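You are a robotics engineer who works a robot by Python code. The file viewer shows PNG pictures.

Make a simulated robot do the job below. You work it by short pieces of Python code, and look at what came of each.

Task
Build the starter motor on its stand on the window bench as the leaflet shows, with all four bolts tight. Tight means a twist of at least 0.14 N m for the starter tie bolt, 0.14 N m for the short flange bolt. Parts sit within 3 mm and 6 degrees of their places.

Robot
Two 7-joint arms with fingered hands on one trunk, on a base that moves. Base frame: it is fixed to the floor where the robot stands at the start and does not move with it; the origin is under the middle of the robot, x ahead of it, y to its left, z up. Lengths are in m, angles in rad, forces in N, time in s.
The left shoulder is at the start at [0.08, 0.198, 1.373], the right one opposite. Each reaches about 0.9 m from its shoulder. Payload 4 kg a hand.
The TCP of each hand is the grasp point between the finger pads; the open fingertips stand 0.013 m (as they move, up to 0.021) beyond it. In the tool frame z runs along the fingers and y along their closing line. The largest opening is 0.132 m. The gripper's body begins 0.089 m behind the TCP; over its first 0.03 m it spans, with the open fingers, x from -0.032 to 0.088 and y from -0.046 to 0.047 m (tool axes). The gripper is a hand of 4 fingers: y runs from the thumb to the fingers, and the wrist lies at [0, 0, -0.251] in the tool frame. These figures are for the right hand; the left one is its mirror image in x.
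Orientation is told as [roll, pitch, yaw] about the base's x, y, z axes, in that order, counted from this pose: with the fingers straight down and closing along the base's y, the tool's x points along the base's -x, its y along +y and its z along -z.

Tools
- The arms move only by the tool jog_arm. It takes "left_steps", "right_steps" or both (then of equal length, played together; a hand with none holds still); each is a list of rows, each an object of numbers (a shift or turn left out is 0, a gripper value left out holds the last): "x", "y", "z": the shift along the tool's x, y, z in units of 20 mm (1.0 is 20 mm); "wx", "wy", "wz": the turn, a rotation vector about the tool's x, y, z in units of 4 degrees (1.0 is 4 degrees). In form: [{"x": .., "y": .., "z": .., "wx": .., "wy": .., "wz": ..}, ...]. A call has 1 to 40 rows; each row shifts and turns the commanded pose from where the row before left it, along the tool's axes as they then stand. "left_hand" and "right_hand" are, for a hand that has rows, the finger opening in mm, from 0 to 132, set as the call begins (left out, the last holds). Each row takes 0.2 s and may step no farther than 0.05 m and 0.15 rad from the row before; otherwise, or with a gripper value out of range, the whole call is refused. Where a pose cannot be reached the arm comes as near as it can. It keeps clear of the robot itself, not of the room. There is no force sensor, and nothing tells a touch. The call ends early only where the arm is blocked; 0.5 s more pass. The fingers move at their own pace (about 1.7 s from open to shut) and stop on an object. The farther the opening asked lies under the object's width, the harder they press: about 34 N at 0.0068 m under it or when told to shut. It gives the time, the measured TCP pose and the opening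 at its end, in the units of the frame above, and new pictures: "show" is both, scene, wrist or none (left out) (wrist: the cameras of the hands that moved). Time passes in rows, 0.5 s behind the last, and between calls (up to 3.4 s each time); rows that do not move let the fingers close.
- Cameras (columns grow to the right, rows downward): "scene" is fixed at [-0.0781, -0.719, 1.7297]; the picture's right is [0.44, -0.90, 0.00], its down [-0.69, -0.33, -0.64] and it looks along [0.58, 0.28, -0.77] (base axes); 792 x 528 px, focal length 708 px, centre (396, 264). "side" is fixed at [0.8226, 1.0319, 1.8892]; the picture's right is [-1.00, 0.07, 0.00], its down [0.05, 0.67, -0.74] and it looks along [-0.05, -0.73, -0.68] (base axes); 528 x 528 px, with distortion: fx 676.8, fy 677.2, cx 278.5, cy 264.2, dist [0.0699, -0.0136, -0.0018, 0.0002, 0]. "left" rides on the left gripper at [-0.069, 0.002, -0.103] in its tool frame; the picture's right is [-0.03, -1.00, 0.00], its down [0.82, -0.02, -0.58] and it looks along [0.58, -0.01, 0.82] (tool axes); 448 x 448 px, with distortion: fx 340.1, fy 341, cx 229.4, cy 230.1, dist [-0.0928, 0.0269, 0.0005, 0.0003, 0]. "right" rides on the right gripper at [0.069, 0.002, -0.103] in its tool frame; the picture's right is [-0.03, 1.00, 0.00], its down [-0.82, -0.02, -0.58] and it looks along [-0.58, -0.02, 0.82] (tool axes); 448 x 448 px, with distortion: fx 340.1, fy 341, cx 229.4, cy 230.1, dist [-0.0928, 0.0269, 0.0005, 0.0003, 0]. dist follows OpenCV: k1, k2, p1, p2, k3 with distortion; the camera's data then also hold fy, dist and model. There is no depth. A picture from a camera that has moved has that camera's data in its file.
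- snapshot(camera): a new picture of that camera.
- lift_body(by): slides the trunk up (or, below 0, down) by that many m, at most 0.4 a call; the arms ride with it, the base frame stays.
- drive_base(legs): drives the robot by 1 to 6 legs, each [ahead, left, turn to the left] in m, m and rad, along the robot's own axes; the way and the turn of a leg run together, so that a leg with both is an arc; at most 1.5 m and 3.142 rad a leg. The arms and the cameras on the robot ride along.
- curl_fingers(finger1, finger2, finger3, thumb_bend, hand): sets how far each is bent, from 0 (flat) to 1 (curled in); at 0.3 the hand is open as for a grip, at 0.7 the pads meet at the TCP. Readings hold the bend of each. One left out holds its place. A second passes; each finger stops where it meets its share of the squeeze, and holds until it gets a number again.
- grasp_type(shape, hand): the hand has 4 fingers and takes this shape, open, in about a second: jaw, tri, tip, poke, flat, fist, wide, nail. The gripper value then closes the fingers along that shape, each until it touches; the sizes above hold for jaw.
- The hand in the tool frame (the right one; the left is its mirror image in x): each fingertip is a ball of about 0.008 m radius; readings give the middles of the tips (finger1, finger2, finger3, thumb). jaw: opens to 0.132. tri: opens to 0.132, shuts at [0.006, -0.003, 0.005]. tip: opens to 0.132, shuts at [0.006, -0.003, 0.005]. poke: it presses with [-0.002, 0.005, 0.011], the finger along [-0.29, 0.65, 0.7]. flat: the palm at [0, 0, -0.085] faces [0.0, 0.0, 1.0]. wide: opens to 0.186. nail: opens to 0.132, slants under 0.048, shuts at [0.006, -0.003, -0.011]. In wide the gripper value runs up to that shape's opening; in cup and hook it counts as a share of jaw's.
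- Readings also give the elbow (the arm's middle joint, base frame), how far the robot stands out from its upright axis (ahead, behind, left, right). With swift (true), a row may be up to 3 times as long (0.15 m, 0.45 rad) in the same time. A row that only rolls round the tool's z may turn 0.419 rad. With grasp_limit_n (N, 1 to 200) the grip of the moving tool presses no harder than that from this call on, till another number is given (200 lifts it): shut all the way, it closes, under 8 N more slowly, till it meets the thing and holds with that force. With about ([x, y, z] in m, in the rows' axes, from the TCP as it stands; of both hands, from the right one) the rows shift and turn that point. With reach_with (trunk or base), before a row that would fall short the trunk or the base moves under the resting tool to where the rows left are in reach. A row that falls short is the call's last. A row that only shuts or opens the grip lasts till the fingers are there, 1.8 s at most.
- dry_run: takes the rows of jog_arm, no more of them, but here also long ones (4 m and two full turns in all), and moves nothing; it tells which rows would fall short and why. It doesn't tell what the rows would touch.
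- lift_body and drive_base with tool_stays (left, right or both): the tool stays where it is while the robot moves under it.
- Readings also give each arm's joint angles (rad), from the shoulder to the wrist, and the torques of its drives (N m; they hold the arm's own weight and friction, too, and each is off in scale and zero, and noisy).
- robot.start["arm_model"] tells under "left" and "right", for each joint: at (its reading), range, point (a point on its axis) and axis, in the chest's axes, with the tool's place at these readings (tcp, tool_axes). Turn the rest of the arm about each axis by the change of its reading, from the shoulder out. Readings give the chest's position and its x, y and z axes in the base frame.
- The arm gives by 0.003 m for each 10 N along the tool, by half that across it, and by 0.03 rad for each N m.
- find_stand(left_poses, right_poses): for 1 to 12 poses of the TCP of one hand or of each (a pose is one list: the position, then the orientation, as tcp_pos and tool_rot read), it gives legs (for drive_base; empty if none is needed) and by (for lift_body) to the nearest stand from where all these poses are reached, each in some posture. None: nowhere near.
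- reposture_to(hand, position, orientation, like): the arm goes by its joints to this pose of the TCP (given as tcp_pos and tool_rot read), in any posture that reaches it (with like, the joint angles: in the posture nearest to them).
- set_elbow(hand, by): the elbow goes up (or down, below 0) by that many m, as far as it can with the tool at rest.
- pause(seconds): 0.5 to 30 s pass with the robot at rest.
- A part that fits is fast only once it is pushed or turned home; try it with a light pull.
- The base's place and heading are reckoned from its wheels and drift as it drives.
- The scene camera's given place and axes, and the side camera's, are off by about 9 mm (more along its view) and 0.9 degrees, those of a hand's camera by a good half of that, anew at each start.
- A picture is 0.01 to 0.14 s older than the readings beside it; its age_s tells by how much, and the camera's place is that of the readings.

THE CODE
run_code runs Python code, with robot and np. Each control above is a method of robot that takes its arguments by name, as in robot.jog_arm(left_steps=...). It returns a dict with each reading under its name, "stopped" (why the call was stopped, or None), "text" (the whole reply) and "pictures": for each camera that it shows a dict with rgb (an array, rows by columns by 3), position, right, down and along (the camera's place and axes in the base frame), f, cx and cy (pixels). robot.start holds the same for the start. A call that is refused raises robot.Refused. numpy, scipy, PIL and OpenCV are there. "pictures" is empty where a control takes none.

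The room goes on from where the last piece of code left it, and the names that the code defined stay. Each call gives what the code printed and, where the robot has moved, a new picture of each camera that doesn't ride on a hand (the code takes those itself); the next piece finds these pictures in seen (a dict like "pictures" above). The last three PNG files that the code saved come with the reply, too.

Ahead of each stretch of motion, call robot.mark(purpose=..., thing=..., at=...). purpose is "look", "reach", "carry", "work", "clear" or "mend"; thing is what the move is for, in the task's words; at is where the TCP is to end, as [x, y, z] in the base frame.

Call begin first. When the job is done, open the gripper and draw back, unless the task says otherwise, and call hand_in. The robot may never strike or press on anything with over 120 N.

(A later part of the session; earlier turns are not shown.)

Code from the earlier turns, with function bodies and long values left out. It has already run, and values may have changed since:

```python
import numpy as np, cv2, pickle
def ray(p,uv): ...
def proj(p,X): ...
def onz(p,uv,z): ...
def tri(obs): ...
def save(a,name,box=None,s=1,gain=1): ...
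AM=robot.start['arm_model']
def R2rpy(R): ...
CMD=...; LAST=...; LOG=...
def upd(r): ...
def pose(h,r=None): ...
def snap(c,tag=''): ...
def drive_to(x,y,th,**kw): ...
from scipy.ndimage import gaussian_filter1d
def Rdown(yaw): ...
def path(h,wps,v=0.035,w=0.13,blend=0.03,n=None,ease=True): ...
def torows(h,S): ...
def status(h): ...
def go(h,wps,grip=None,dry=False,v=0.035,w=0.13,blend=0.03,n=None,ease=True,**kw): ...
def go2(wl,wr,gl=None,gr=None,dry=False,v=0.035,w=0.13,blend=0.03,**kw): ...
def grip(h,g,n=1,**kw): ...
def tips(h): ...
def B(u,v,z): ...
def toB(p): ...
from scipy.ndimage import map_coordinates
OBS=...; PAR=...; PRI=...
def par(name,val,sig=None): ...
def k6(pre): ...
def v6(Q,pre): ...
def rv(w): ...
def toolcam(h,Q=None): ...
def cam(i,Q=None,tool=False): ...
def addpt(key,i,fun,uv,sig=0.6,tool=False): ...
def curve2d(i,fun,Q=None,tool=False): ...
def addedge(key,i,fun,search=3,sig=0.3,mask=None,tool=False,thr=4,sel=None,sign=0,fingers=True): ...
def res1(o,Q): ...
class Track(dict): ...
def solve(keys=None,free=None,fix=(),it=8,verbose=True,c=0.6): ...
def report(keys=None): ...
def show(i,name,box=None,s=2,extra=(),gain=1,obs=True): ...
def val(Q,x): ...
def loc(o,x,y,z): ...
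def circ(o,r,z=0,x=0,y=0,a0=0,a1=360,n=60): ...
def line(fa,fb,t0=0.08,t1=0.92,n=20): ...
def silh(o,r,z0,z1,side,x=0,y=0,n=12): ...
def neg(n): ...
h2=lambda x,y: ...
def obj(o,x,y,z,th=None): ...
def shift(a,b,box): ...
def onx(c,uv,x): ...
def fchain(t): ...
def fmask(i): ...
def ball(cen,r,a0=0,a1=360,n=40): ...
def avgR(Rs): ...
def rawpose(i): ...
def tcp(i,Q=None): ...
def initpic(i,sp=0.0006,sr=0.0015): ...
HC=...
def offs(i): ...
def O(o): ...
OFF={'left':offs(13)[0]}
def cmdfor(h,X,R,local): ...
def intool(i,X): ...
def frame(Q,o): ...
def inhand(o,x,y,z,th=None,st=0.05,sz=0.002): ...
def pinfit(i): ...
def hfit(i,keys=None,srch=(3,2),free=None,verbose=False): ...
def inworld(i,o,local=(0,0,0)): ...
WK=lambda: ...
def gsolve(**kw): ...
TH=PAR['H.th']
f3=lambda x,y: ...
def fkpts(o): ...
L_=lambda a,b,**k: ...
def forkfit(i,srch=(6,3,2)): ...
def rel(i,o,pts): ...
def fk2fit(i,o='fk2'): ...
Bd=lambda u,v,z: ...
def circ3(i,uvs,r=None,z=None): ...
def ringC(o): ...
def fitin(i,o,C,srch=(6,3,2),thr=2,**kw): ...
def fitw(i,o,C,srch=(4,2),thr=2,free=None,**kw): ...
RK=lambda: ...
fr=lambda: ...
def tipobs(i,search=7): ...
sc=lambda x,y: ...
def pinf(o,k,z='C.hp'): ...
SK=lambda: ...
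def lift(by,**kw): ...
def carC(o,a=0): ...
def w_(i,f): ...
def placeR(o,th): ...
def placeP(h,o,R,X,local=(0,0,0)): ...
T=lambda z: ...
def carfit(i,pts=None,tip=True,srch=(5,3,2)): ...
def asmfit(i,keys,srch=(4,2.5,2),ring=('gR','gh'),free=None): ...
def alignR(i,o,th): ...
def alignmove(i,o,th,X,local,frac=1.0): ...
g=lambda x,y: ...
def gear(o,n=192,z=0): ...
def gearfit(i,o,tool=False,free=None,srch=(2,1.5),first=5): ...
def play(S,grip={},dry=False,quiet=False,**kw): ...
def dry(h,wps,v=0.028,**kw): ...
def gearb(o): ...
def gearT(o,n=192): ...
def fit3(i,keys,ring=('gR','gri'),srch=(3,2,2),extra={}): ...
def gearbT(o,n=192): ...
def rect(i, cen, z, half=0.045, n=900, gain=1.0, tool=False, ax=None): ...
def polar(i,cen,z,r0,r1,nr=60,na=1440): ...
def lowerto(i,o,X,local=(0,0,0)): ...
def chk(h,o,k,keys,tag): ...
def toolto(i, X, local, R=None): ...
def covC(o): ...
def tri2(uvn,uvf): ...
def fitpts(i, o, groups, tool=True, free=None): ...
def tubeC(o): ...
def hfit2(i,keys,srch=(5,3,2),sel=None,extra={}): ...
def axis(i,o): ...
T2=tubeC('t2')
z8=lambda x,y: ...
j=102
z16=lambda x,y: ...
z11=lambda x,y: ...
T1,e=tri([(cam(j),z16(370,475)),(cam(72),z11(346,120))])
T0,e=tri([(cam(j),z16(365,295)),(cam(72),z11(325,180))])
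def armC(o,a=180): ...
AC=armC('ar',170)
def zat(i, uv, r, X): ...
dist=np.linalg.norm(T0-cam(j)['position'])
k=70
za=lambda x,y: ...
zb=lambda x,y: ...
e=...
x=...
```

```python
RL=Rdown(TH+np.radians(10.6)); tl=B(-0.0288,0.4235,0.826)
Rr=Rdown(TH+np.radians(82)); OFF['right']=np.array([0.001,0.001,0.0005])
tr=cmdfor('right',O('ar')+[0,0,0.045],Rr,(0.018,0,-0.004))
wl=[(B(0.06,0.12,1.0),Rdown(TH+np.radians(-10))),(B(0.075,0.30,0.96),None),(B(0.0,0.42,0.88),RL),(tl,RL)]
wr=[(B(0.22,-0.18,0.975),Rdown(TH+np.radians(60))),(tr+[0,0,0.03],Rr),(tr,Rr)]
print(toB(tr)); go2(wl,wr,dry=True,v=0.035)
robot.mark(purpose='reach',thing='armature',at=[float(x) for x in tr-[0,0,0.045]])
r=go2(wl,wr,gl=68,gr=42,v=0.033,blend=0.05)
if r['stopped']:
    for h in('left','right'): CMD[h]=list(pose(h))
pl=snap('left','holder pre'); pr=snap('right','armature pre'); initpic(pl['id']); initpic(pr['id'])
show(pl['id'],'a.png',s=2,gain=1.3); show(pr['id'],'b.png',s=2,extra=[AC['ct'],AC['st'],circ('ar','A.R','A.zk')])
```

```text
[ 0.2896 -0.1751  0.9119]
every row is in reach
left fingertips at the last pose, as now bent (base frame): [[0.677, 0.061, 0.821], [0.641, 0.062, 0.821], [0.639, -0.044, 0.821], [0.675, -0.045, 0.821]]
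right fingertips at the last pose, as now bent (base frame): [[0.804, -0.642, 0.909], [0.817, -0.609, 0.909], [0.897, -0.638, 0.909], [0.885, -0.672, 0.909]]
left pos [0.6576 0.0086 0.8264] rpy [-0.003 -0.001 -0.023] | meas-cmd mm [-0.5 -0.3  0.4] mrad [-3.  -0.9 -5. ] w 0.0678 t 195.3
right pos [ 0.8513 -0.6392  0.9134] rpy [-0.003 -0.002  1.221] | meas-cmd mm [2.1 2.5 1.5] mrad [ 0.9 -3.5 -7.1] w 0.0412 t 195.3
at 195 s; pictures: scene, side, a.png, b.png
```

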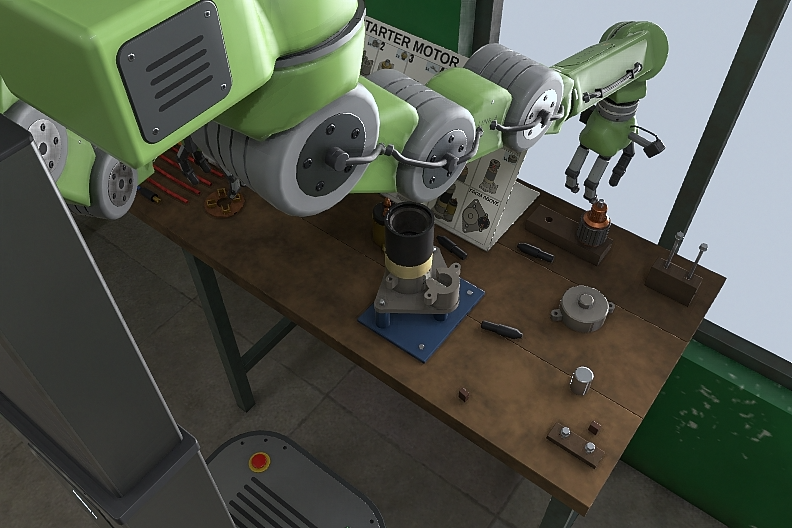

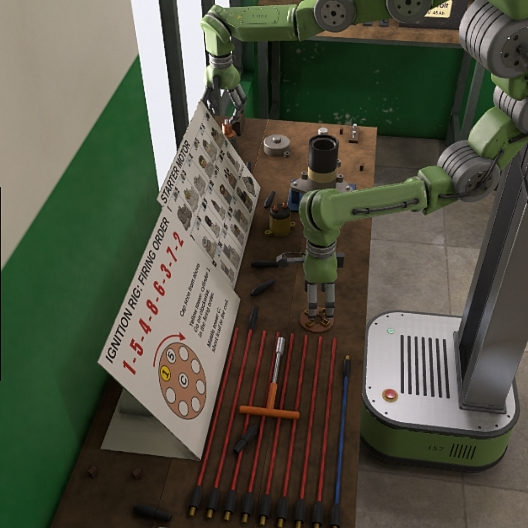

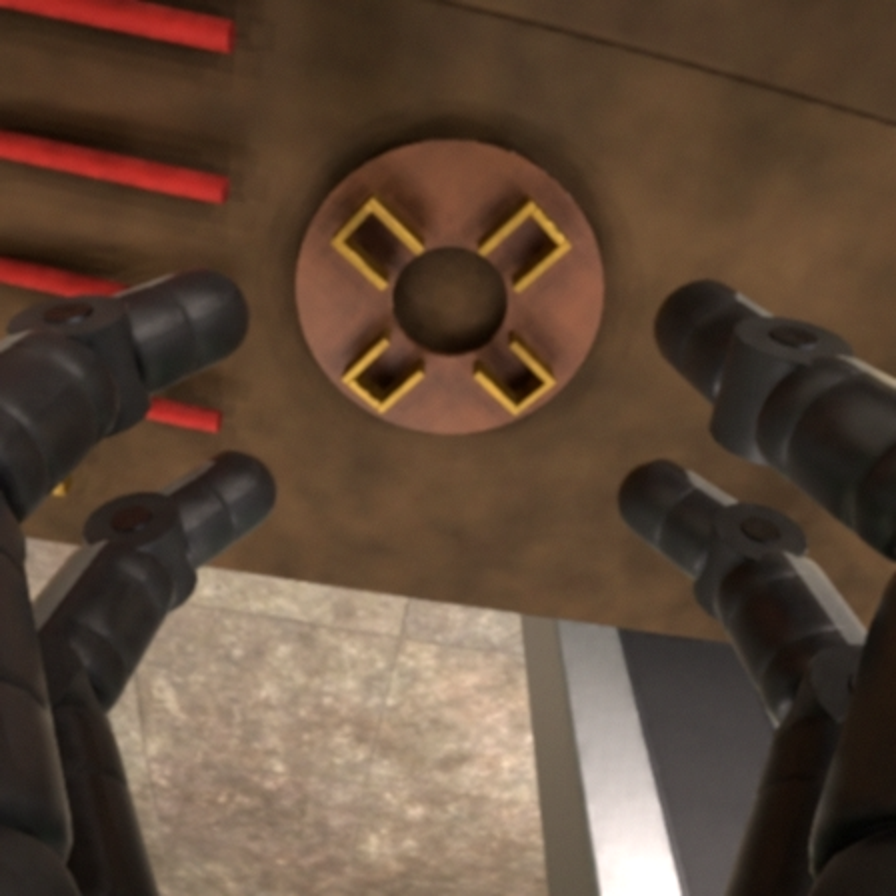

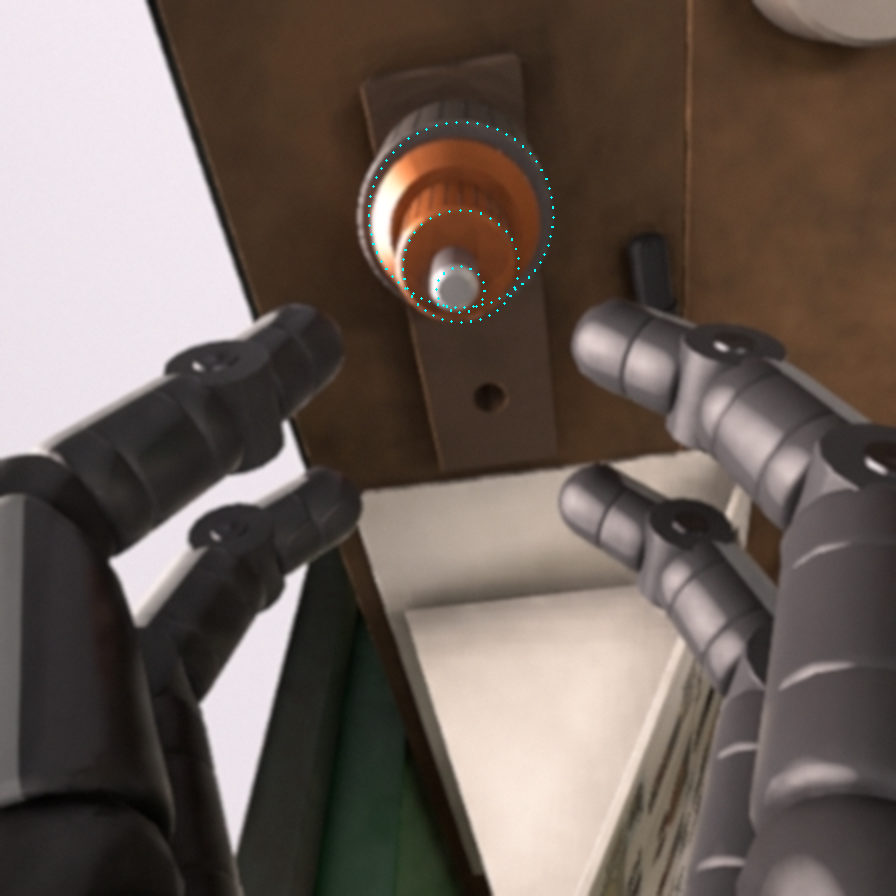

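```python
i=pl['id']; j=pr['id']
obj('bh',*B(-0.0288,0.4235,0.765),TH+np.radians(55.6))
par('B.R',0.038,0.0005); par('B.rh',0.014); par('B.ro',0.0312); par('B.w',0.007); par('B.h',0.009); par('B.ri',0.014)
def rotk(o,k,x,y,z):
    c,s=np.cos(k*np.pi/2),np.sin(k*np.pi/2)
    return loc(o,lambda Q:c*val(Q,x)-s*val(Q,y),lambda Q:s*val(Q,x)+c*val(Q,y),z)
def holC(o):
    C={'R':circ(o,'B.R',n=80),'rh':circ(o,'B.rh',n=30)}
    for k in range(4):
        C['e%d'%k]=line(rotk(o,k,'B.ro',neg('B.w'),'B.h'),rotk(o,k,'B.ro','B.w','B.h'),0.15,0.85,7)
        C['a%d'%k]=line(rotk(o,k,0.016,'B.w','B.h'),rotk(o,k,'B.ro','B.w','B.h'),0.1,0.85,8)
        C['b%d'%k]=line(rotk(o,k,'B.ro',neg('B.w'),'B.h'),rotk(o,k,0.016,neg('B.w'),'B.h'),0.15,0.9,8)
    return C
# fit on the bright top rims (ridge), so that light and shade on the walls don't matter
def ridge(key,i,fun,search=2.5,tool=False,sig=0.35,thr=8):
    uv=curve2d(i,fun,None,tool); t=np.gradient(uv,axis=0); t/=np.linalg.norm(t,axis=1)[:,None]+1e-12; n=np.c_[t[:,1],-t[:,0]]
    im=LOG[i]['rgb'].astype(float); im=im[:,:,1]*1.0+im[:,:,0]*0.3-im[:,:,2]*0.8; s=np.arange(-search-1,search+1.01,0.25); m=fmask(i); idx=[];M=[]
    for k in range(len(uv)):
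        if not(3<uv[k,0]<444 and 3<uv[k,1]<444) or m[int(round(uv[k,1])),int(round(uv[k,0]))]: continue
        g=uv[k]+s[:,None,None]*n[k]+np.array([-1,0,1.])[None,:,None]*t[k]
        pr_=map_coordinates(im,[g[...,1],g[...,0]],order=1,mode='nearest').mean(1); d=-gaussian_filter1d(pr_,4,order=2,mode='nearest')*16
        q=4+np.argmax(d[4:-4])
        if q<=4 or q>=len(s)-5 or d[q]<thr/2: continue
        o=0.5*(d[q-1]-d[q+1])/(d[q-1]-2*d[q]+d[q+1]-1e-9); idx.append(k); M.append(uv[k]+(s[q]+0.25*o)*n[k])
    if len(idx)<3: OBS.pop((key,i),None); return 0
    OBS[key,i]=dict(i=i,fun=fun,idx=np.array(idx),uv=np.array(M),n=n[idx],sig=sig,tool=tool,kind='edge'); return len(idx)
PAR['B.ro']=0.0305; PAR['B.w']=0.0062
def holobs(i,o,C,s,tool=False,keys=None,rim=True):
    ks=[]
    for k,f in C.items():
        if keys is not None and k not in keys: continue
        if k in('R','rh'):
            if rim: addedge(o+k,i,f,search=s,thr=2,tool=tool)
        else: ridge(o+k,i,f,search=s,tool=tool)
        ks.append((o+k,i))
    return ks
BH=holC('bh')
for s in (4,2.5,2):
    ks=holobs(i,'bh',BH,s)+holobs(70,'bh',BH,s)
    solve(ks,free=['bh','B','p70'],verbose=s==2)
report(ks); print(toB(O('bh'))*1000,np.degrees(PAR['bh.th']-TH),intool(i,O('bh'))*1000)
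AJ={'ct':circ('ar','A.rc',n=36),'st':circ('ar','A.rs','A.zs',n=20),'kt':circ('ar','A.R','A.zk',n=60)}
PAR['A.zk']=-0.033; PAR['A.R']=0.0257; PAR['A.zs']=0.013; PRI['ar.z']=(0.8714,0.0005); PRI['A.zs']=(0.0125,0.001); PRI['A.zk']=(-0.033,0.002)
X=onz(cam(j),h2(455,287),0.8843); PAR['ar.x'],PAR['ar.y']=X[:2]
for s in (3,2):
    for k,f in AJ.items(): addedge('ar'+k,j,f,search=s,thr=2)
    solve([('ar'+k,j) for k in AJ],free=['ar','A'],verbose=s==2)
report([('ar'+k,j) for k in AJ]); print(intool(j,O('ar'))*1000)
show(i,'a.png',box=(140,60,310,230),s=5.5,gain=1.4); show(j,'b.png',box=(165,35,295,175),s=6,gain=1.2)
```

```text
B.R=38.29(0.22) B.h=7.96(0.07) B.rh=14.27(0.09) B.ro=30.75(0.18) B.w=6.00(0.04) bh.th=766.83(0.90) bh.x=657.24(0.36) bh.y=9.43(0.02) bh.z=765.28(0.92)
bhR@126:0.22/80 bhrh@126:0.23/30 bhe0@126:0.17/7 bha0@126:0.28/8 bhb0@126:0.96/8 bhe1@126:0.19/7 bha1@126:0.11/8 bhb1@126:0.18/8 bhe2@126:0.05/7 bha2@126:0.23/8 bhb2@126:0.06/8 bhe3@126:0.21/7 bha3@126:0.16/8 bhb3@126:0.13/8 bhR@70:0.14/47 bhrh@70:0.11/27 bhe0@70:0.07/7 bha0@70:0.02/8 bhb0@70:0.05/8 bhe1@70:0.08/7 bha1@70:0.07/8 bhb1@70:0.09/8 bhe2@70:0.05/7 bha2@70:0.06/8 bhb2@70:0.12/8 bha3@70:0.03/6 bhb3@70:0.13/3
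[-29.7516 423.899  765.2781] 55.56946368939804 [ 0.6574  0.2946 60.1059]
A.R=25.97(0.11) A.rc=13.48(0.06) A.rs=5.05(0.04) A.zk=-33.27(0.37) A.zs=13.18(0.21) ar.x=845.31(0.08) ar.y=-658.70(0.17) ar.z=871.42(0.50)
arct@127:0.22/34 arst@127:0.23/20 arkt@127:0.49/47
[19.9799 -0.8462 42.0424]
at 195 s; pictures: a.png, b.png
```

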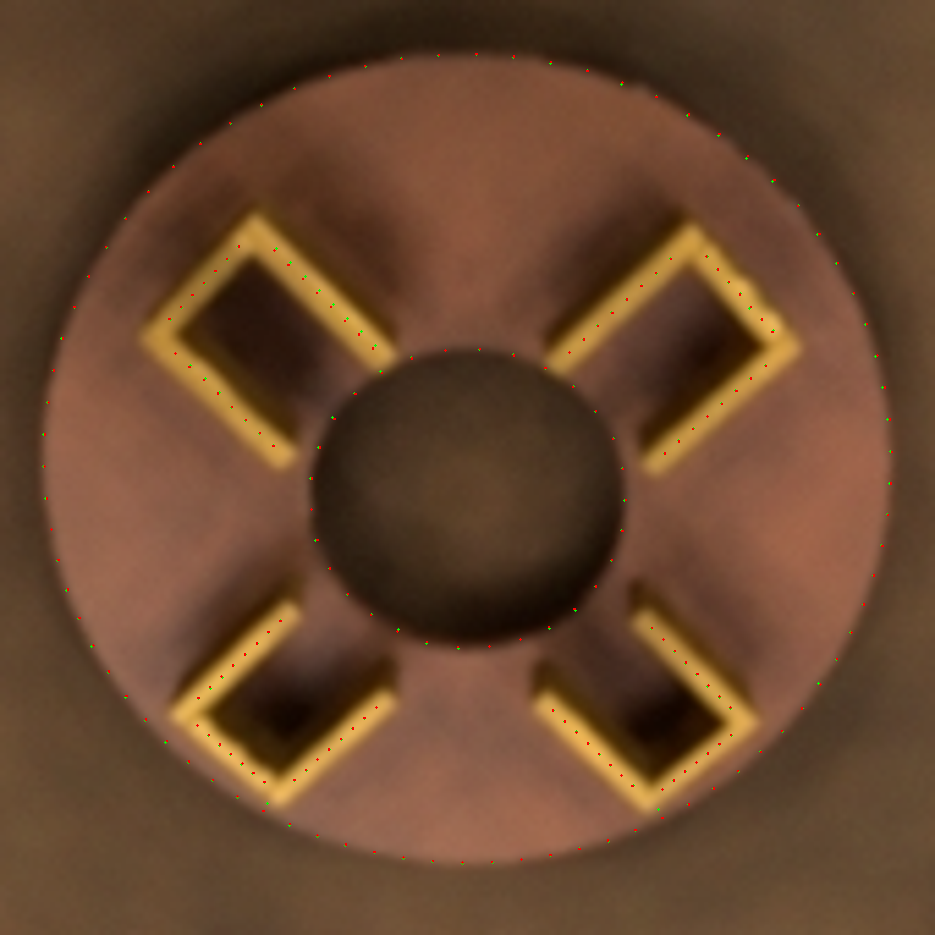

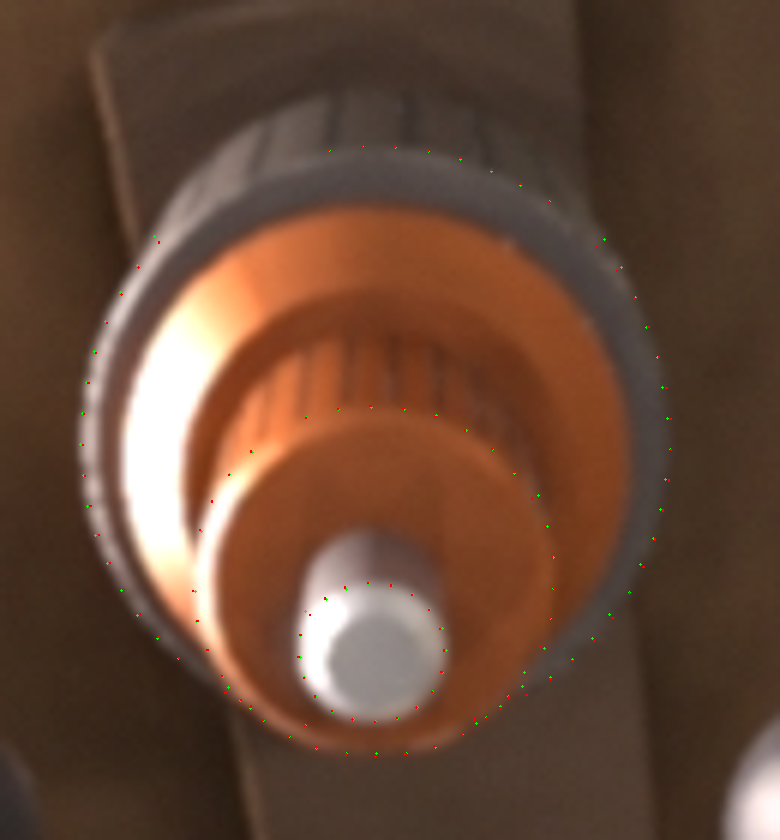

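```python
tr=toolto(j,O('ar'),(0.018,0,-0.0045)); print((tr-CMD['right'][0])*1000,LAST['right_joint angles'],AM['right']['range'])
dry('right',[(tr,None)],v=0.008)
```

```text
[  0.3674  -2.1311 -46.542 ] [0.119, 0.976, 0.127, 0.325, 2.623, 1.709, -0.49] [[-1.8675, 1.8675], [-1.15192, 2.16421], [-0.45379, 1.65806], [0.03491, 2.56563], [-2.86234, 2.86234], [-2.86234, 2.86234], [-3.00197, 3.00197]]
8 right hand would fall short: row 5, 6 (row 5: the arm is stretched; short by 0.009 m and 0.0 rad; the last pose is in reach with the trunk moved by -0.05 m; with reach_with the robot looks for a place from which the rows are in reach)
at 195 s; pictures: scene, side
```

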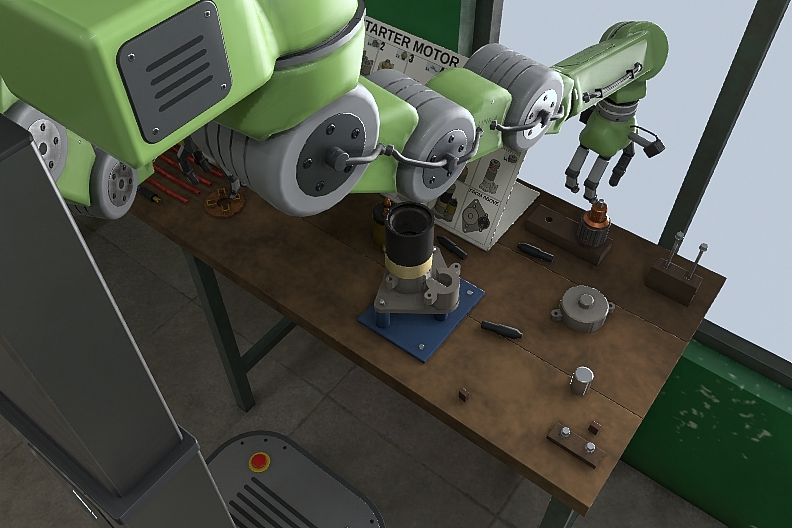

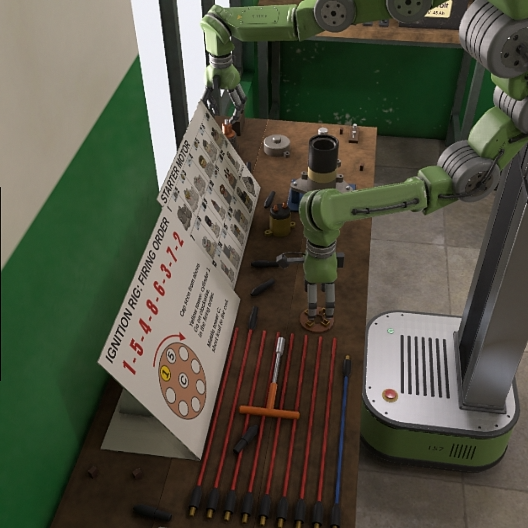

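```python
robot.mark(purpose='reach',thing='armature',at=[float(x) for x in tr])
r=lift(-0.038)
pr=snap('right','armature low'); j=pr['id']; initpic(j)
def armH(o): return {'ct':circ(o,'A.rc',n=36),'st':circ(o,'A.rs','A.zs',n=20),'kt':circ(o,'A.R','A.zk',n=60)}
X=intool(j,O('ar')); inhand('ha',*X,st=0.004,sz=0.002); HA=armH('ha'); fitin(j,'ha',HA,srch=(6,3,2))
tr=toolto(j,inworld(j,'ha'),(0.018,0,-0.0045)); print((tr-CMD['right'][0])*1000)
r=go('right',[(tr,None)],n=2)
pr=snap('right','armature low'); j=pr['id']; initpic(j); PAR['ha.x'],PAR['ha.y'],PAR['ha.z']=0.018,0,-0.0045; PRI.pop('ha.z'); fitin(j,'ha',HA,srch=(6,3,2))
if abs(PAR['ha.x']-0.018)<0.0016 and abs(PAR['ha.y'])<0.002:
    r=grip('right',0,n=6,grasp_limit_n=34)
    pr=snap('right','armature held'); j=pr['id']; initpic(j); fitin(j,'ha',HA,srch=(4,2))
show(j,'a.png',s=2)
pl=snap('left','holder near'); initpic(pl['id']); show(pl['id'],'b.png',s=2,gain=1.3)
```

```text
chest [0.2398, -0.2412, 1.3437] [-0.751, 0.089]
left pos [0.6587 0.0091 0.789 ] rpy [-0.003 -0.001 -0.023] | meas-cmd mm [0.6 0.2 1. ] mrad [-3.  -0.9 -5. ] w 0.0678 t 196.4
right pos [ 0.8528 -0.6395  0.8776] rpy [-0.003 -0.002  1.221] | meas-cmd mm [3.6 2.2 3.7] mrad [ 0.9 -3.5 -7.1] w 0.0412 t 196.4
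ha.tx=0.43(1.30) ha.ty=2.02(1.69) ha.x=19.64(0.08) ha.y=-1.35(0.03) ha.z=5.44(0.17)
hact@128:0.36/36 hast@128:0.20/20 hakt@128:0.17/43
[ 0.7469 -1.9935 -9.9339]
right pos [ 0.8524 -0.6409  0.8657] rpy [-0.002 -0.002  1.221] | meas-cmd mm [2.4 2.8 1.8] mrad [ 1.2 -2.6 -7.1] w 0.0412 t 197.1
ha.tx=3.23(1.29) ha.ty=4.87(1.69) ha.x=18.09(0.08) ha.y=-0.20(0.03) ha.z=-5.07(0.15)
hact@129:0.27/36 hast@129:0.17/20 hakt@129:0.33/38
right pos [ 0.8521 -0.6403  0.8651] rpy [-0.002 -0.003  1.22 ] | meas-cmd mm [2.1 3.4 1.2] mrad [ 2.1 -2.9 -8.1] w 0.0148 t 199.6
tips [[17.8, 19.5, 4.5], [-17.3, 3.1, 3.2], [-18.0, -6.0, 3.3], [18.1, -16.0, 4.3]] [0.64, 0.72, 0.71, 0.63]
ha.tx=6.30(1.33) ha.ty=4.22(1.73) ha.x=18.16(0.08) ha.y=0.92(0.03) ha.z=-5.91(0.15)
hact@130:0.29/23 hast@130:0.26/20 hakt@130:0.35/31
at 200 s; pictures: scene, side, a.png, b.png
```

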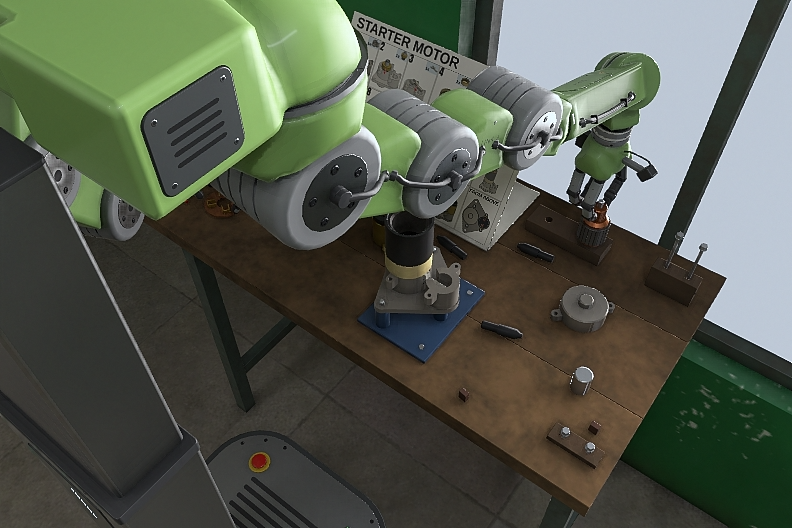

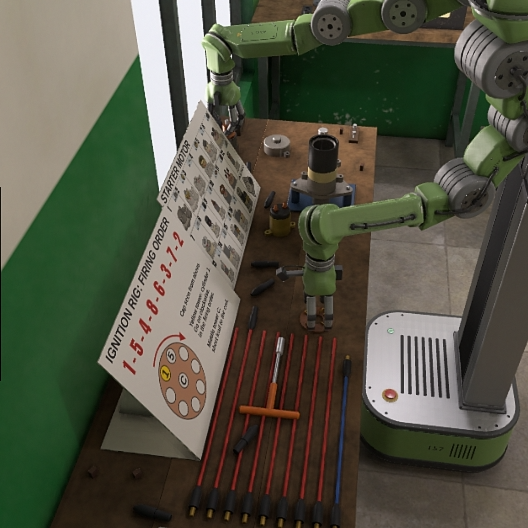

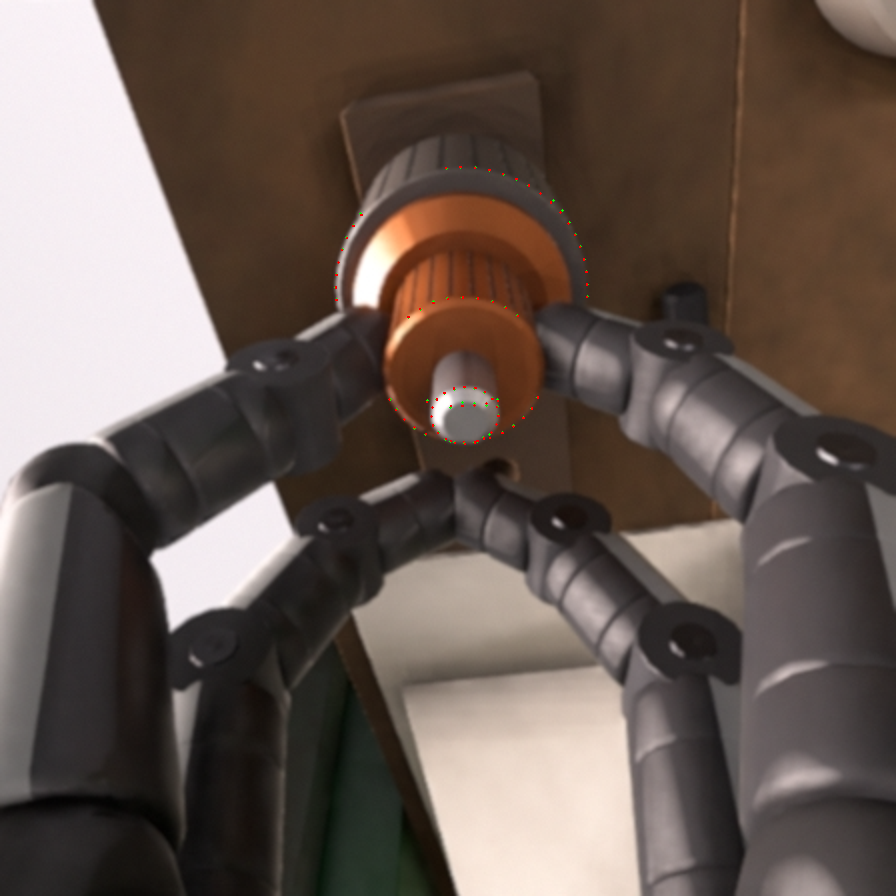

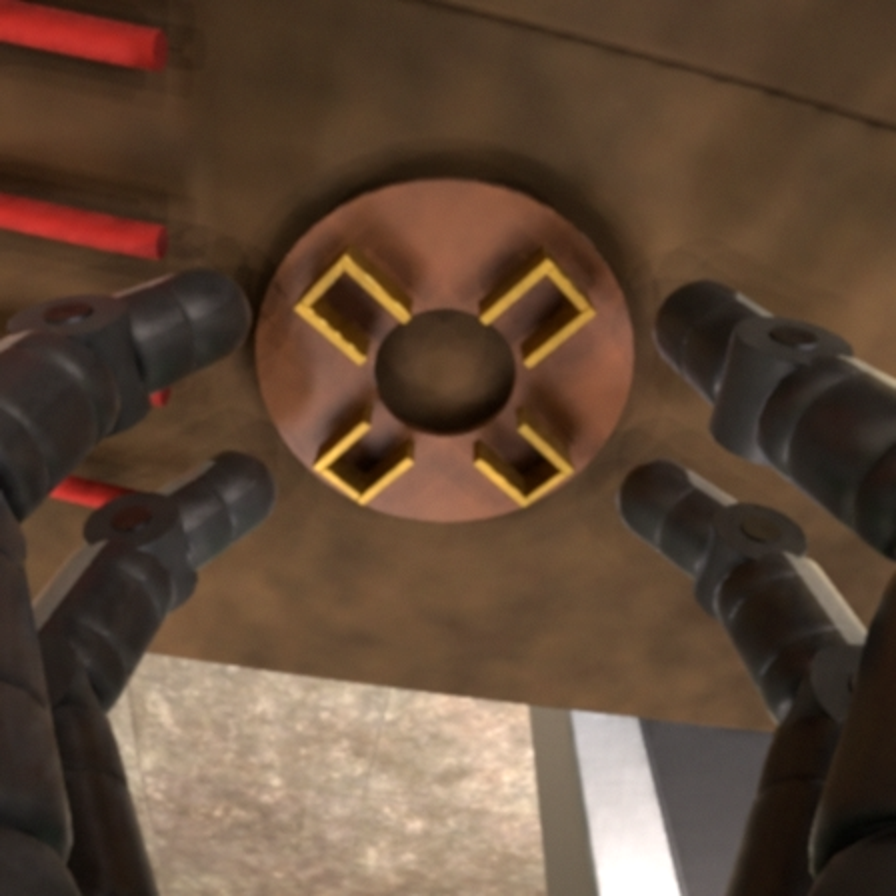

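```python
tq0=LAST['right_joint torques']
robot.mark(purpose='carry',thing='armature',at=[float(x) for x in B(0.017,0.006,0.975)])
r=lift(0.087); print(tq0,LAST['right_joint torques']); tips('right')
pr=snap('right','armature lifted'); j=pr['id']; initpic(j); PRI['ha.tx']=(0,0.1); PRI['ha.ty']=(0,0.1); fitin(j,'ha',HA,srch=(5,3,2))
show(j,'a.png',s=2)
s=snap('scene'); save(s['rgb'],'b.png',box=(560,130,680,270),s=7,gain=1.5); sI=s['id']
```

```text
chest [0.2407, -0.2417, 1.426] [-0.838, 0.002]
left pos [0.6586 0.0063 0.8739] rpy [-0.001 -0.001 -0.023] | meas-cmd mm [ 0.5 -2.6 -1.1] mrad [-1. -1. -5.] w 0.0678 t 201.1
right pos [ 0.8526 -0.6418  0.9526] rpy [-0.001 -0.008  1.221] | meas-cmd mm [2.6 1.9 1.7] mrad [ 7.2 -3.7 -7.1] w 0.0147 t 201.1
[0.12, 24.37, 12.49, 6.52, 0.11, -0.02, 0.09] [-0.45, 26.99, 14.69, 7.97, -0.03, 0.17, 0.05]
tips [[17.8, 19.5, 4.5], [-17.3, 3.1, 3.2], [-18.0, -6.0, 3.3], [18.1, -16.0, 4.3]] [0.64, 0.72, 0.71, 0.63] jaw
ha.tx=8.30(1.37) ha.ty=-0.70(1.81) ha.x=18.26(0.08) ha.y=0.94(0.03) ha.z=-5.70(0.15)
hact@132:0.45/23 hast@132:0.30/19 hakt@132:0.30/27
at 201 s; pictures: scene, side, a.png, b.png
```

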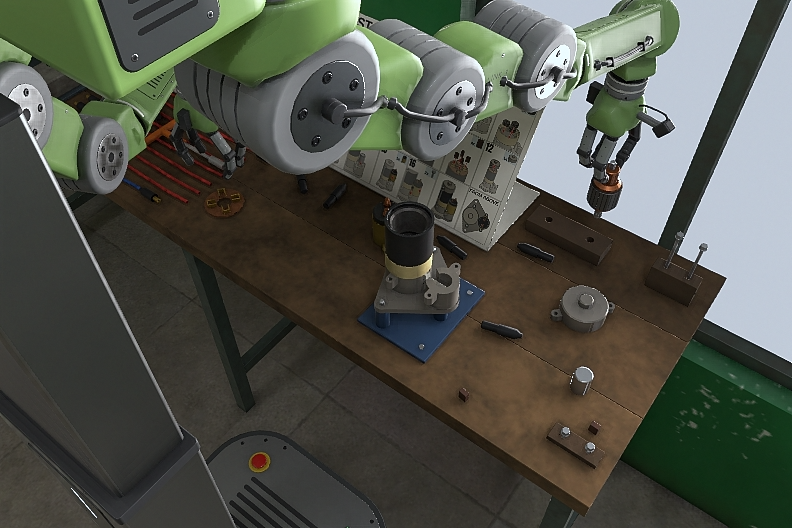

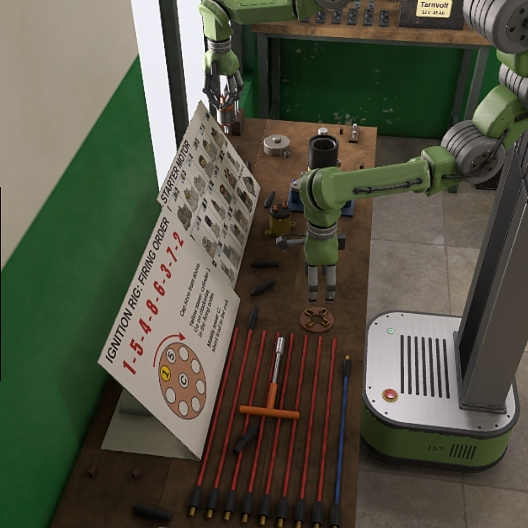

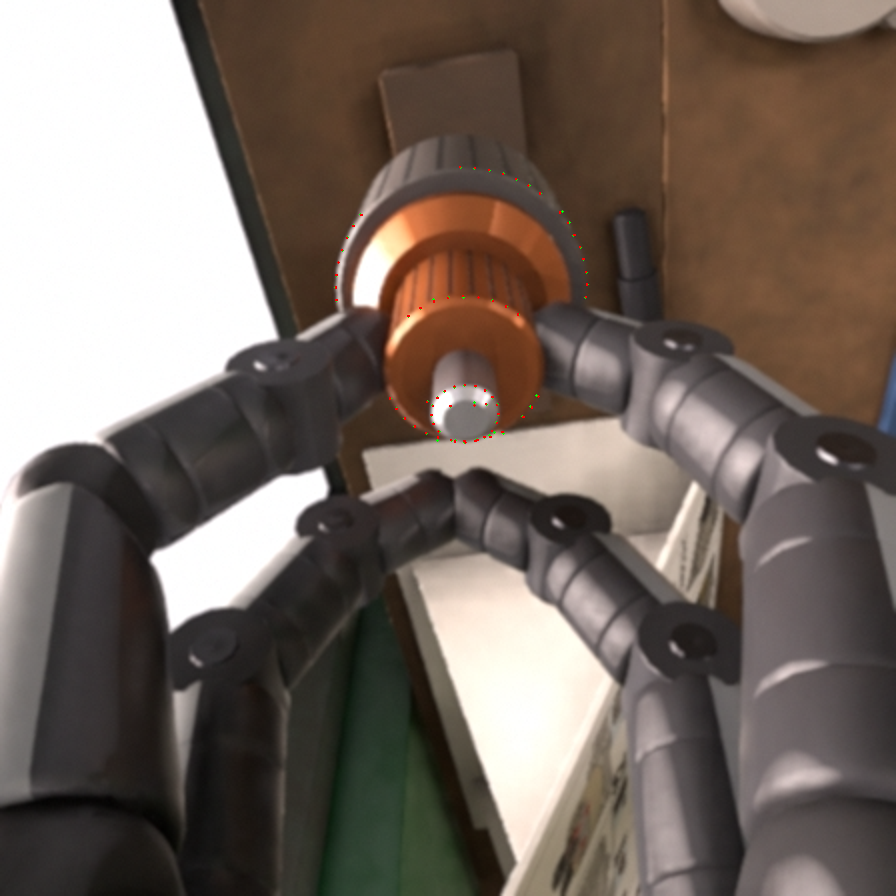

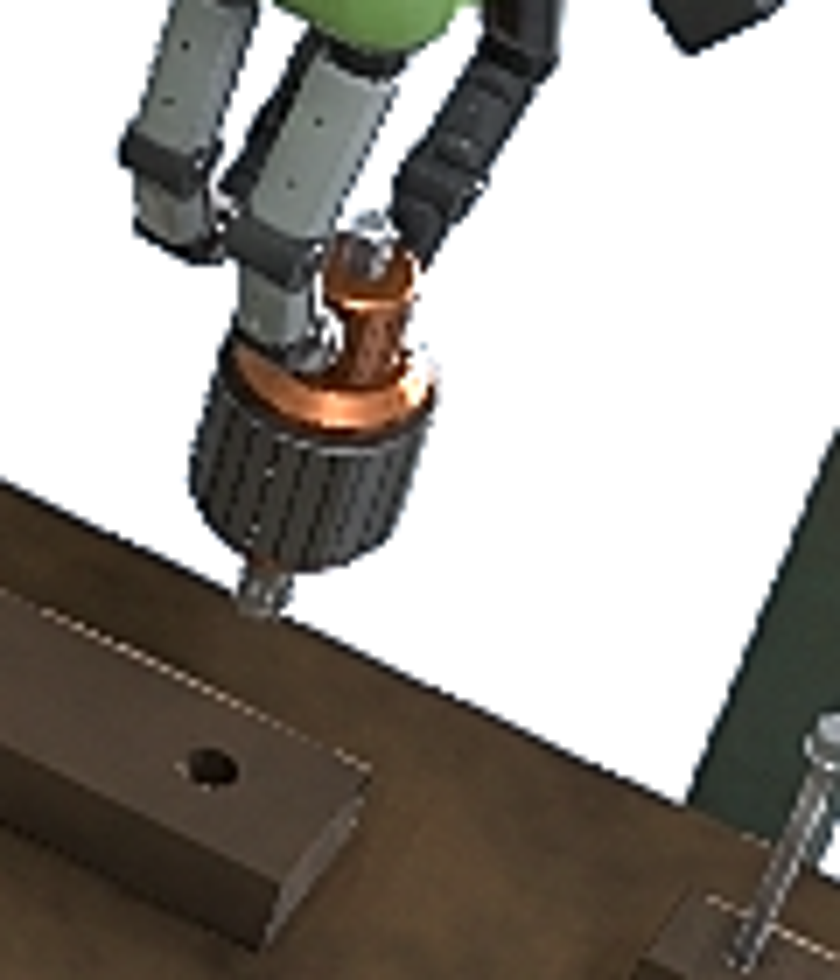

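```python
z7=lambda x,y:(560+(x+.5)/7-.5,130+(y+.5)/7-.5)
top=inworld(j,'ha'); print(top, proj(cam(sI),top), z7(370,268))
zs=np.arange(0.09,0.125,0.001); uv=proj(cam(sI),top-np.c_[0*zs,0*zs,zs]); off_=np.array(z7(370,268))-proj(cam(sI),top)
print('length',zs[np.argmin(np.linalg.norm(uv+off_-z7(262,600),axis=1))])
Rr=Rdown(TH+np.radians(25)); OFF['right']=np.array([0.001,0.001,0.0])
X=O('t2').copy(); X[2]=0.959+0.111+0.009
tr=cmdfor('right',X,Rr,frame(PAR,'ha')[0]); print(toB(tr))
wr=[(B(0.23,-0.16,1.05),Rdown(TH+np.radians(70))),(B(0.12,-0.07,1.079),Rdown(TH+np.radians(45))),(tr,Rr)]
dry('right',wr,v=0.022)
```

```text
[ 0.8451 -0.6589  0.9577] [611.2856 167.7413] (612.4285714285714, 167.85714285714286)
length 0.11000000000000001
[0.0164 0.0053 1.0733]
24 every row is in reach
at 201 s; pictures: scene, side
```

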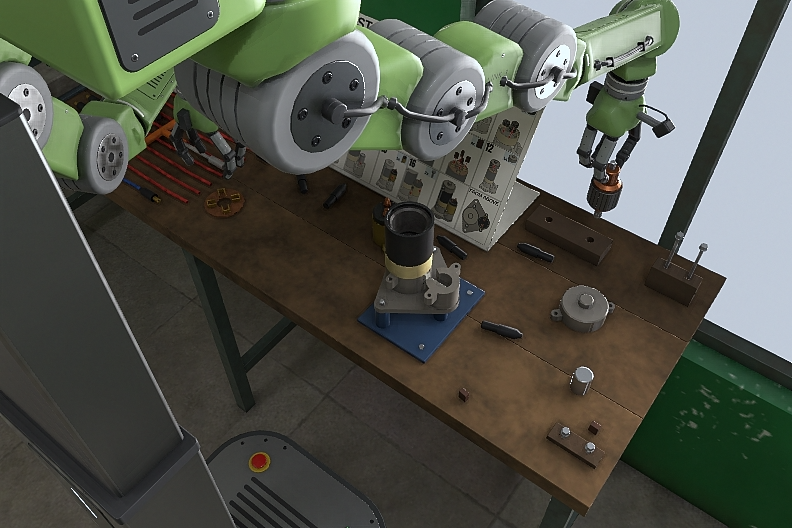

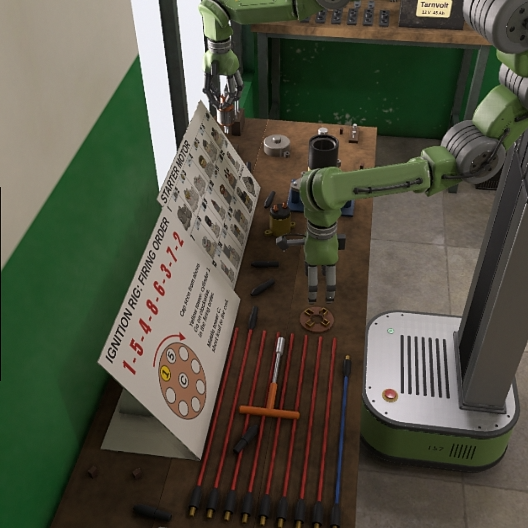

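```python
wr=[(B(0.23,-0.16,1.05),Rdown(TH+np.radians(70))),(B(0.12,-0.07,1.079),Rdown(TH+np.radians(45))),(tr+[0,0,0.002],Rr),(tr-[0,0,0.034],Rr)]
robot.mark(purpose='carry',thing='armature',at=[float(x) for x in tr-[0,0,0.1]])
r=go('right',wr,v=0.022,blend=0.014); print(LAST['right_joint angles'])
if r['stopped']: CMD['right']=list(pose('right'))
pr=snap('right','armature hover'); j=pr['id']; initpic(j); fitin(j,'ha',HA,srch=(5,3,2))
show(j,'a.png',s=2,extra=[T2['R']]+[HC[k] for k in('hN','eN','sN','esN','r3')])
s=snap('side'); save(s['rgb'],'c.png',box=(280,80,370,200),s=8,gain=1.5)
```

```text
right pos [ 0.6199 -0.4058  1.0395] rpy [-0.002 -0.003  0.228] | meas-cmd mm [1.9 4.1 0.2] mrad [-1.3 -3.4 -5.3] w 0.0147 t 207.3
[-0.33, -0.585, 1.377, 1.203, 2.042, 2.641, 0.372]
ha.tx=8.23(1.36) ha.ty=-6.18(2.25) ha.x=18.11(0.08) ha.y=0.94(0.03) ha.z=-4.87(0.17)
hact@134:0.35/22 hast@134:0.17/19 hakt@134:0.39/22
at 207 s; pictures: scene, side, a.png, c.png
```

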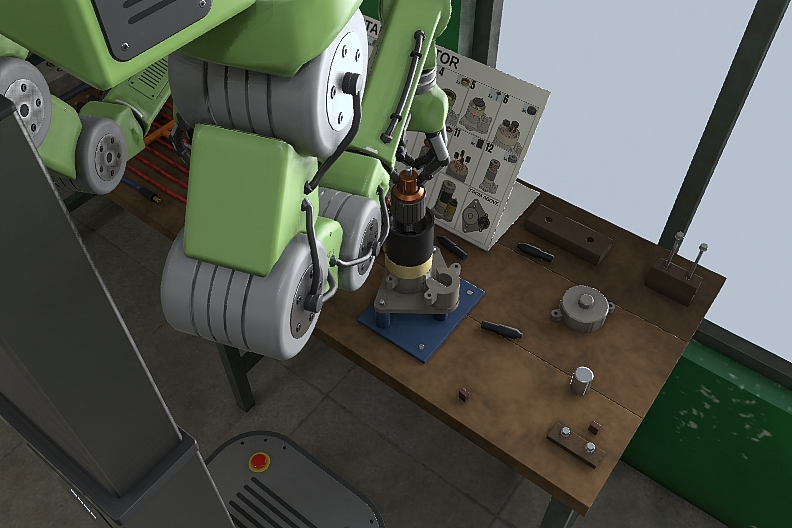

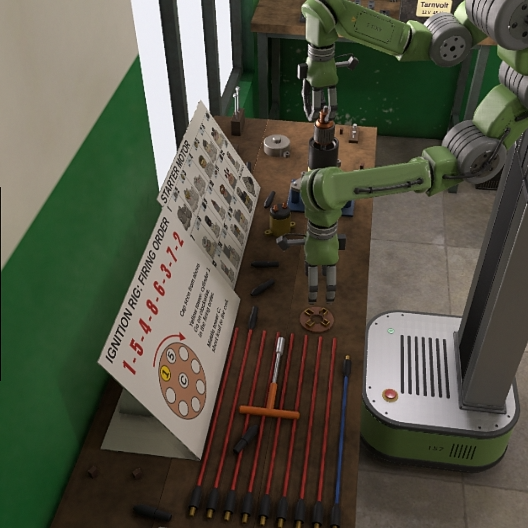

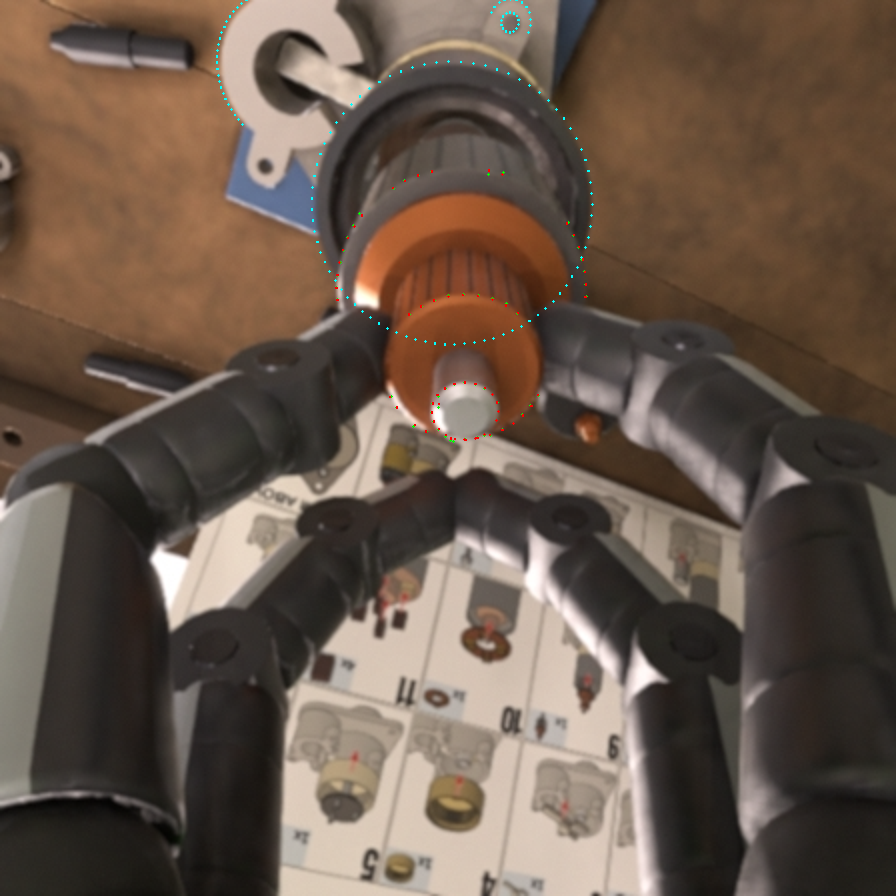

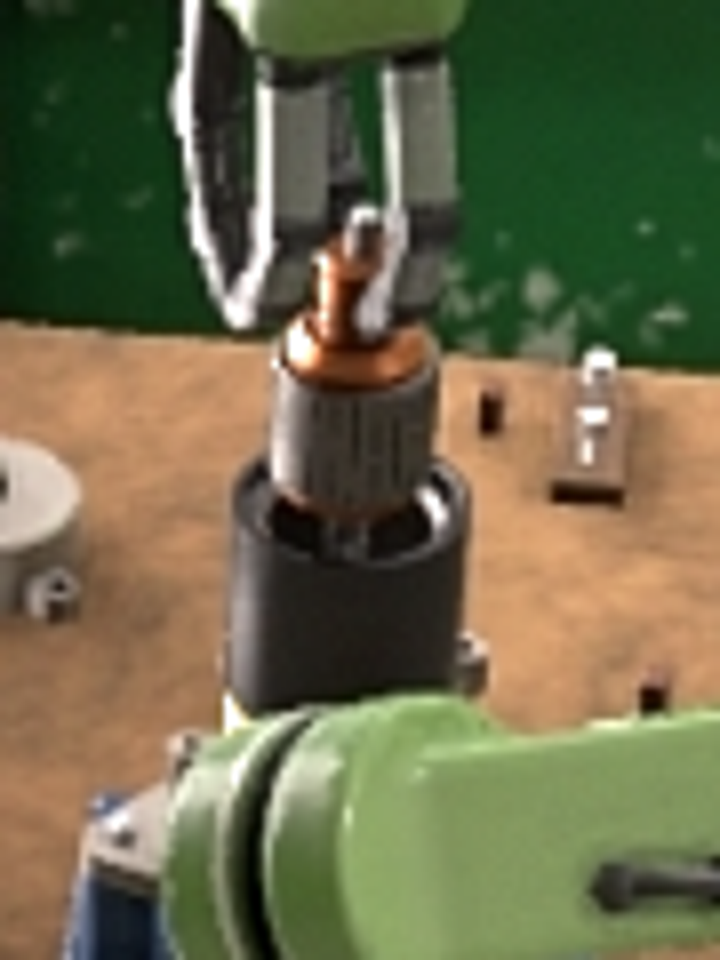

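```python
hfit2(j,['hN','sF','r3','r4'],sel=lambda uv:uv[:,1]<100,srch=(4,2.5,2))
for s in (3,2):
    addedge('t2R',j,T2['R'],search=s,thr=2,sel=lambda uv:uv[:,1]<125); solve([k for k in OBS if k[1]==j and not OBS[k]['tool']],free=['p%d'%j],verbose=False)
report([k for k in OBS if k[1]==j]); print(offs(j))
print('top',toB(inworld(j,'ha'))*1000,'core bottom',toB(inworld(j,'ha',(0,0,-0.071)))*1000,'gear',toB(inworld(j,'ha',(0,0,-0.11)))*1000,'tube',toB(O('t2'))*1000)
show(j,'a.png',box=(100,0,320,230),s=4,gain=1.3)
```

```text
hN@134:0.11/14 sF@134:0.64/14 r3@134:0.08/22 r4@134:0.12/40
corr [-0.3342 -0.5424  1.8083 -1.542   0.6141  0.3778] off [1.8594 3.5233 2.0627] [-2.9648 -2.1739 -3.1073]
hact@134:0.35/22 hast@134:0.17/19 hakt@134:0.39/22 hN@134:0.11/14 sF@134:0.62/14 r3@134:0.05/22 r4@134:0.11/40 t2R@134:0.41/42
(array([0.0013, 0.0038, 0.0024]), array([-0.0037, -0.0047, -0.0025]))
top [   0.0295    2.5059 1046.5244] core bottom [  1.0542   1.972  975.5338] gear [  1.6171   1.6788 936.539 ] tube [  0.198   -0.3729 958.7503]
at 207 s; pictures: a.png
```

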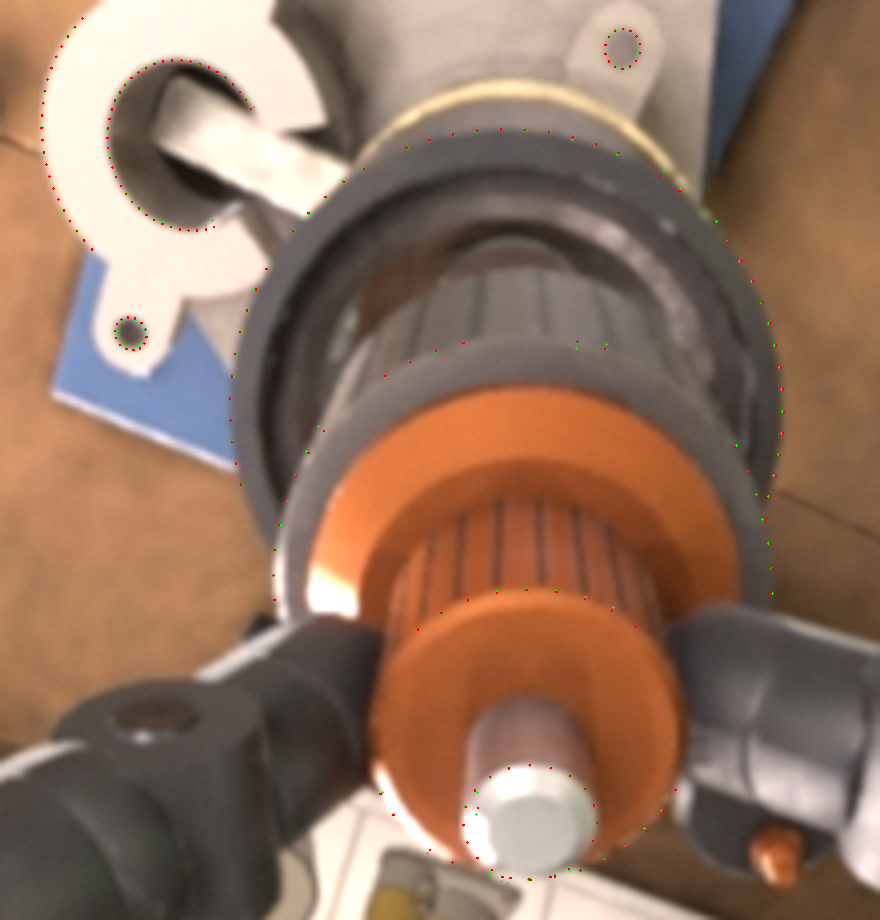

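```python
PAR['ha.ty']=-0.002
X=B(0.0,-0.0005,0.995-0.07)
tr,Rr=alignmove(j,'ha',None,X,(0,0,-0.07)); print((tr-CMD['right'][0])*1000,R2rpy(Rr)); tq0=LAST['right_joint torques']
robot.mark(purpose='carry',thing='armature',at=[float(x) for x in tr-[0,0,0.015]])
r=go('right',[(tr+[0,0,0.037],Rr),(tr,Rr)],v=0.007,w=0.04,blend=0.004); print(tq0,LAST['right_joint torques'])
def armchk(tag):
    pr=snap('right',tag); j=pr['id']; initpic(j); fitin(j,'ha',{k:HA[k] for k in('ct','st')},srch=(4,2))
    hfit2(j,['hN','sF','r3','r4'],sel=lambda uv:uv[:,1]<130,srch=(5,2.5,2))
    fitw(j,'t2',{'R':T2['R']},srch=(3,2),free=['t2.x','t2.y'],sel=lambda uv:uv[:,1]<150)
    print('top',toB(inworld(j,'ha'))*1000,axis(j,'ha'),'tube',toB(O('t2'))*1000); return j
j=armchk('armature in'); show(j,'a.png',s=2,gain=1.2)
```

```text
[ -0.6766  -2.8837 -51.6408] [0.0129 0.0057 0.2333]
right pos [ 0.6204 -0.4091  0.9906] rpy [0.013 0.006 0.229] | meas-cmd mm [3.1 3.6 2.9] mrad [ 0.   0.3 -4.3] w 0.0147 t 210.3
[0.52, 10.6, 13.47, 7.81, 0.14, 0.08, 0.06] [-0.33, 10.25, 13.65, 8.68, 0.09, 0.3, 0.09]
ha.tx=9.60(4.13) ha.ty=8.45(3.87) ha.x=18.01(0.14) ha.y=0.93(0.05) ha.z=-4.51(0.23)
hact@136:0.24/23 hast@136:0.28/20
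hN@136:0.08/14 sF@136:0.56/14 r3@136:0.09/24 r4@136:0.10/39
corr [-0.6347 -0.2312  0.4107 -0.4041  0.5123 -0.0142] off [2.4624 3.2638 3.2973] [-0.8035  1.1943 -3.2593]
t2.x=601.45(0.05) t2.y=-412.19(0.05)
t2R@136:0.25/38
top [  1.3554  -0.7064 995.6101] [0.0153 0.004  0.9999] tube [  0.6252  -0.3114 958.7503]
at 210 s; pictures: scene, side, a.png
```

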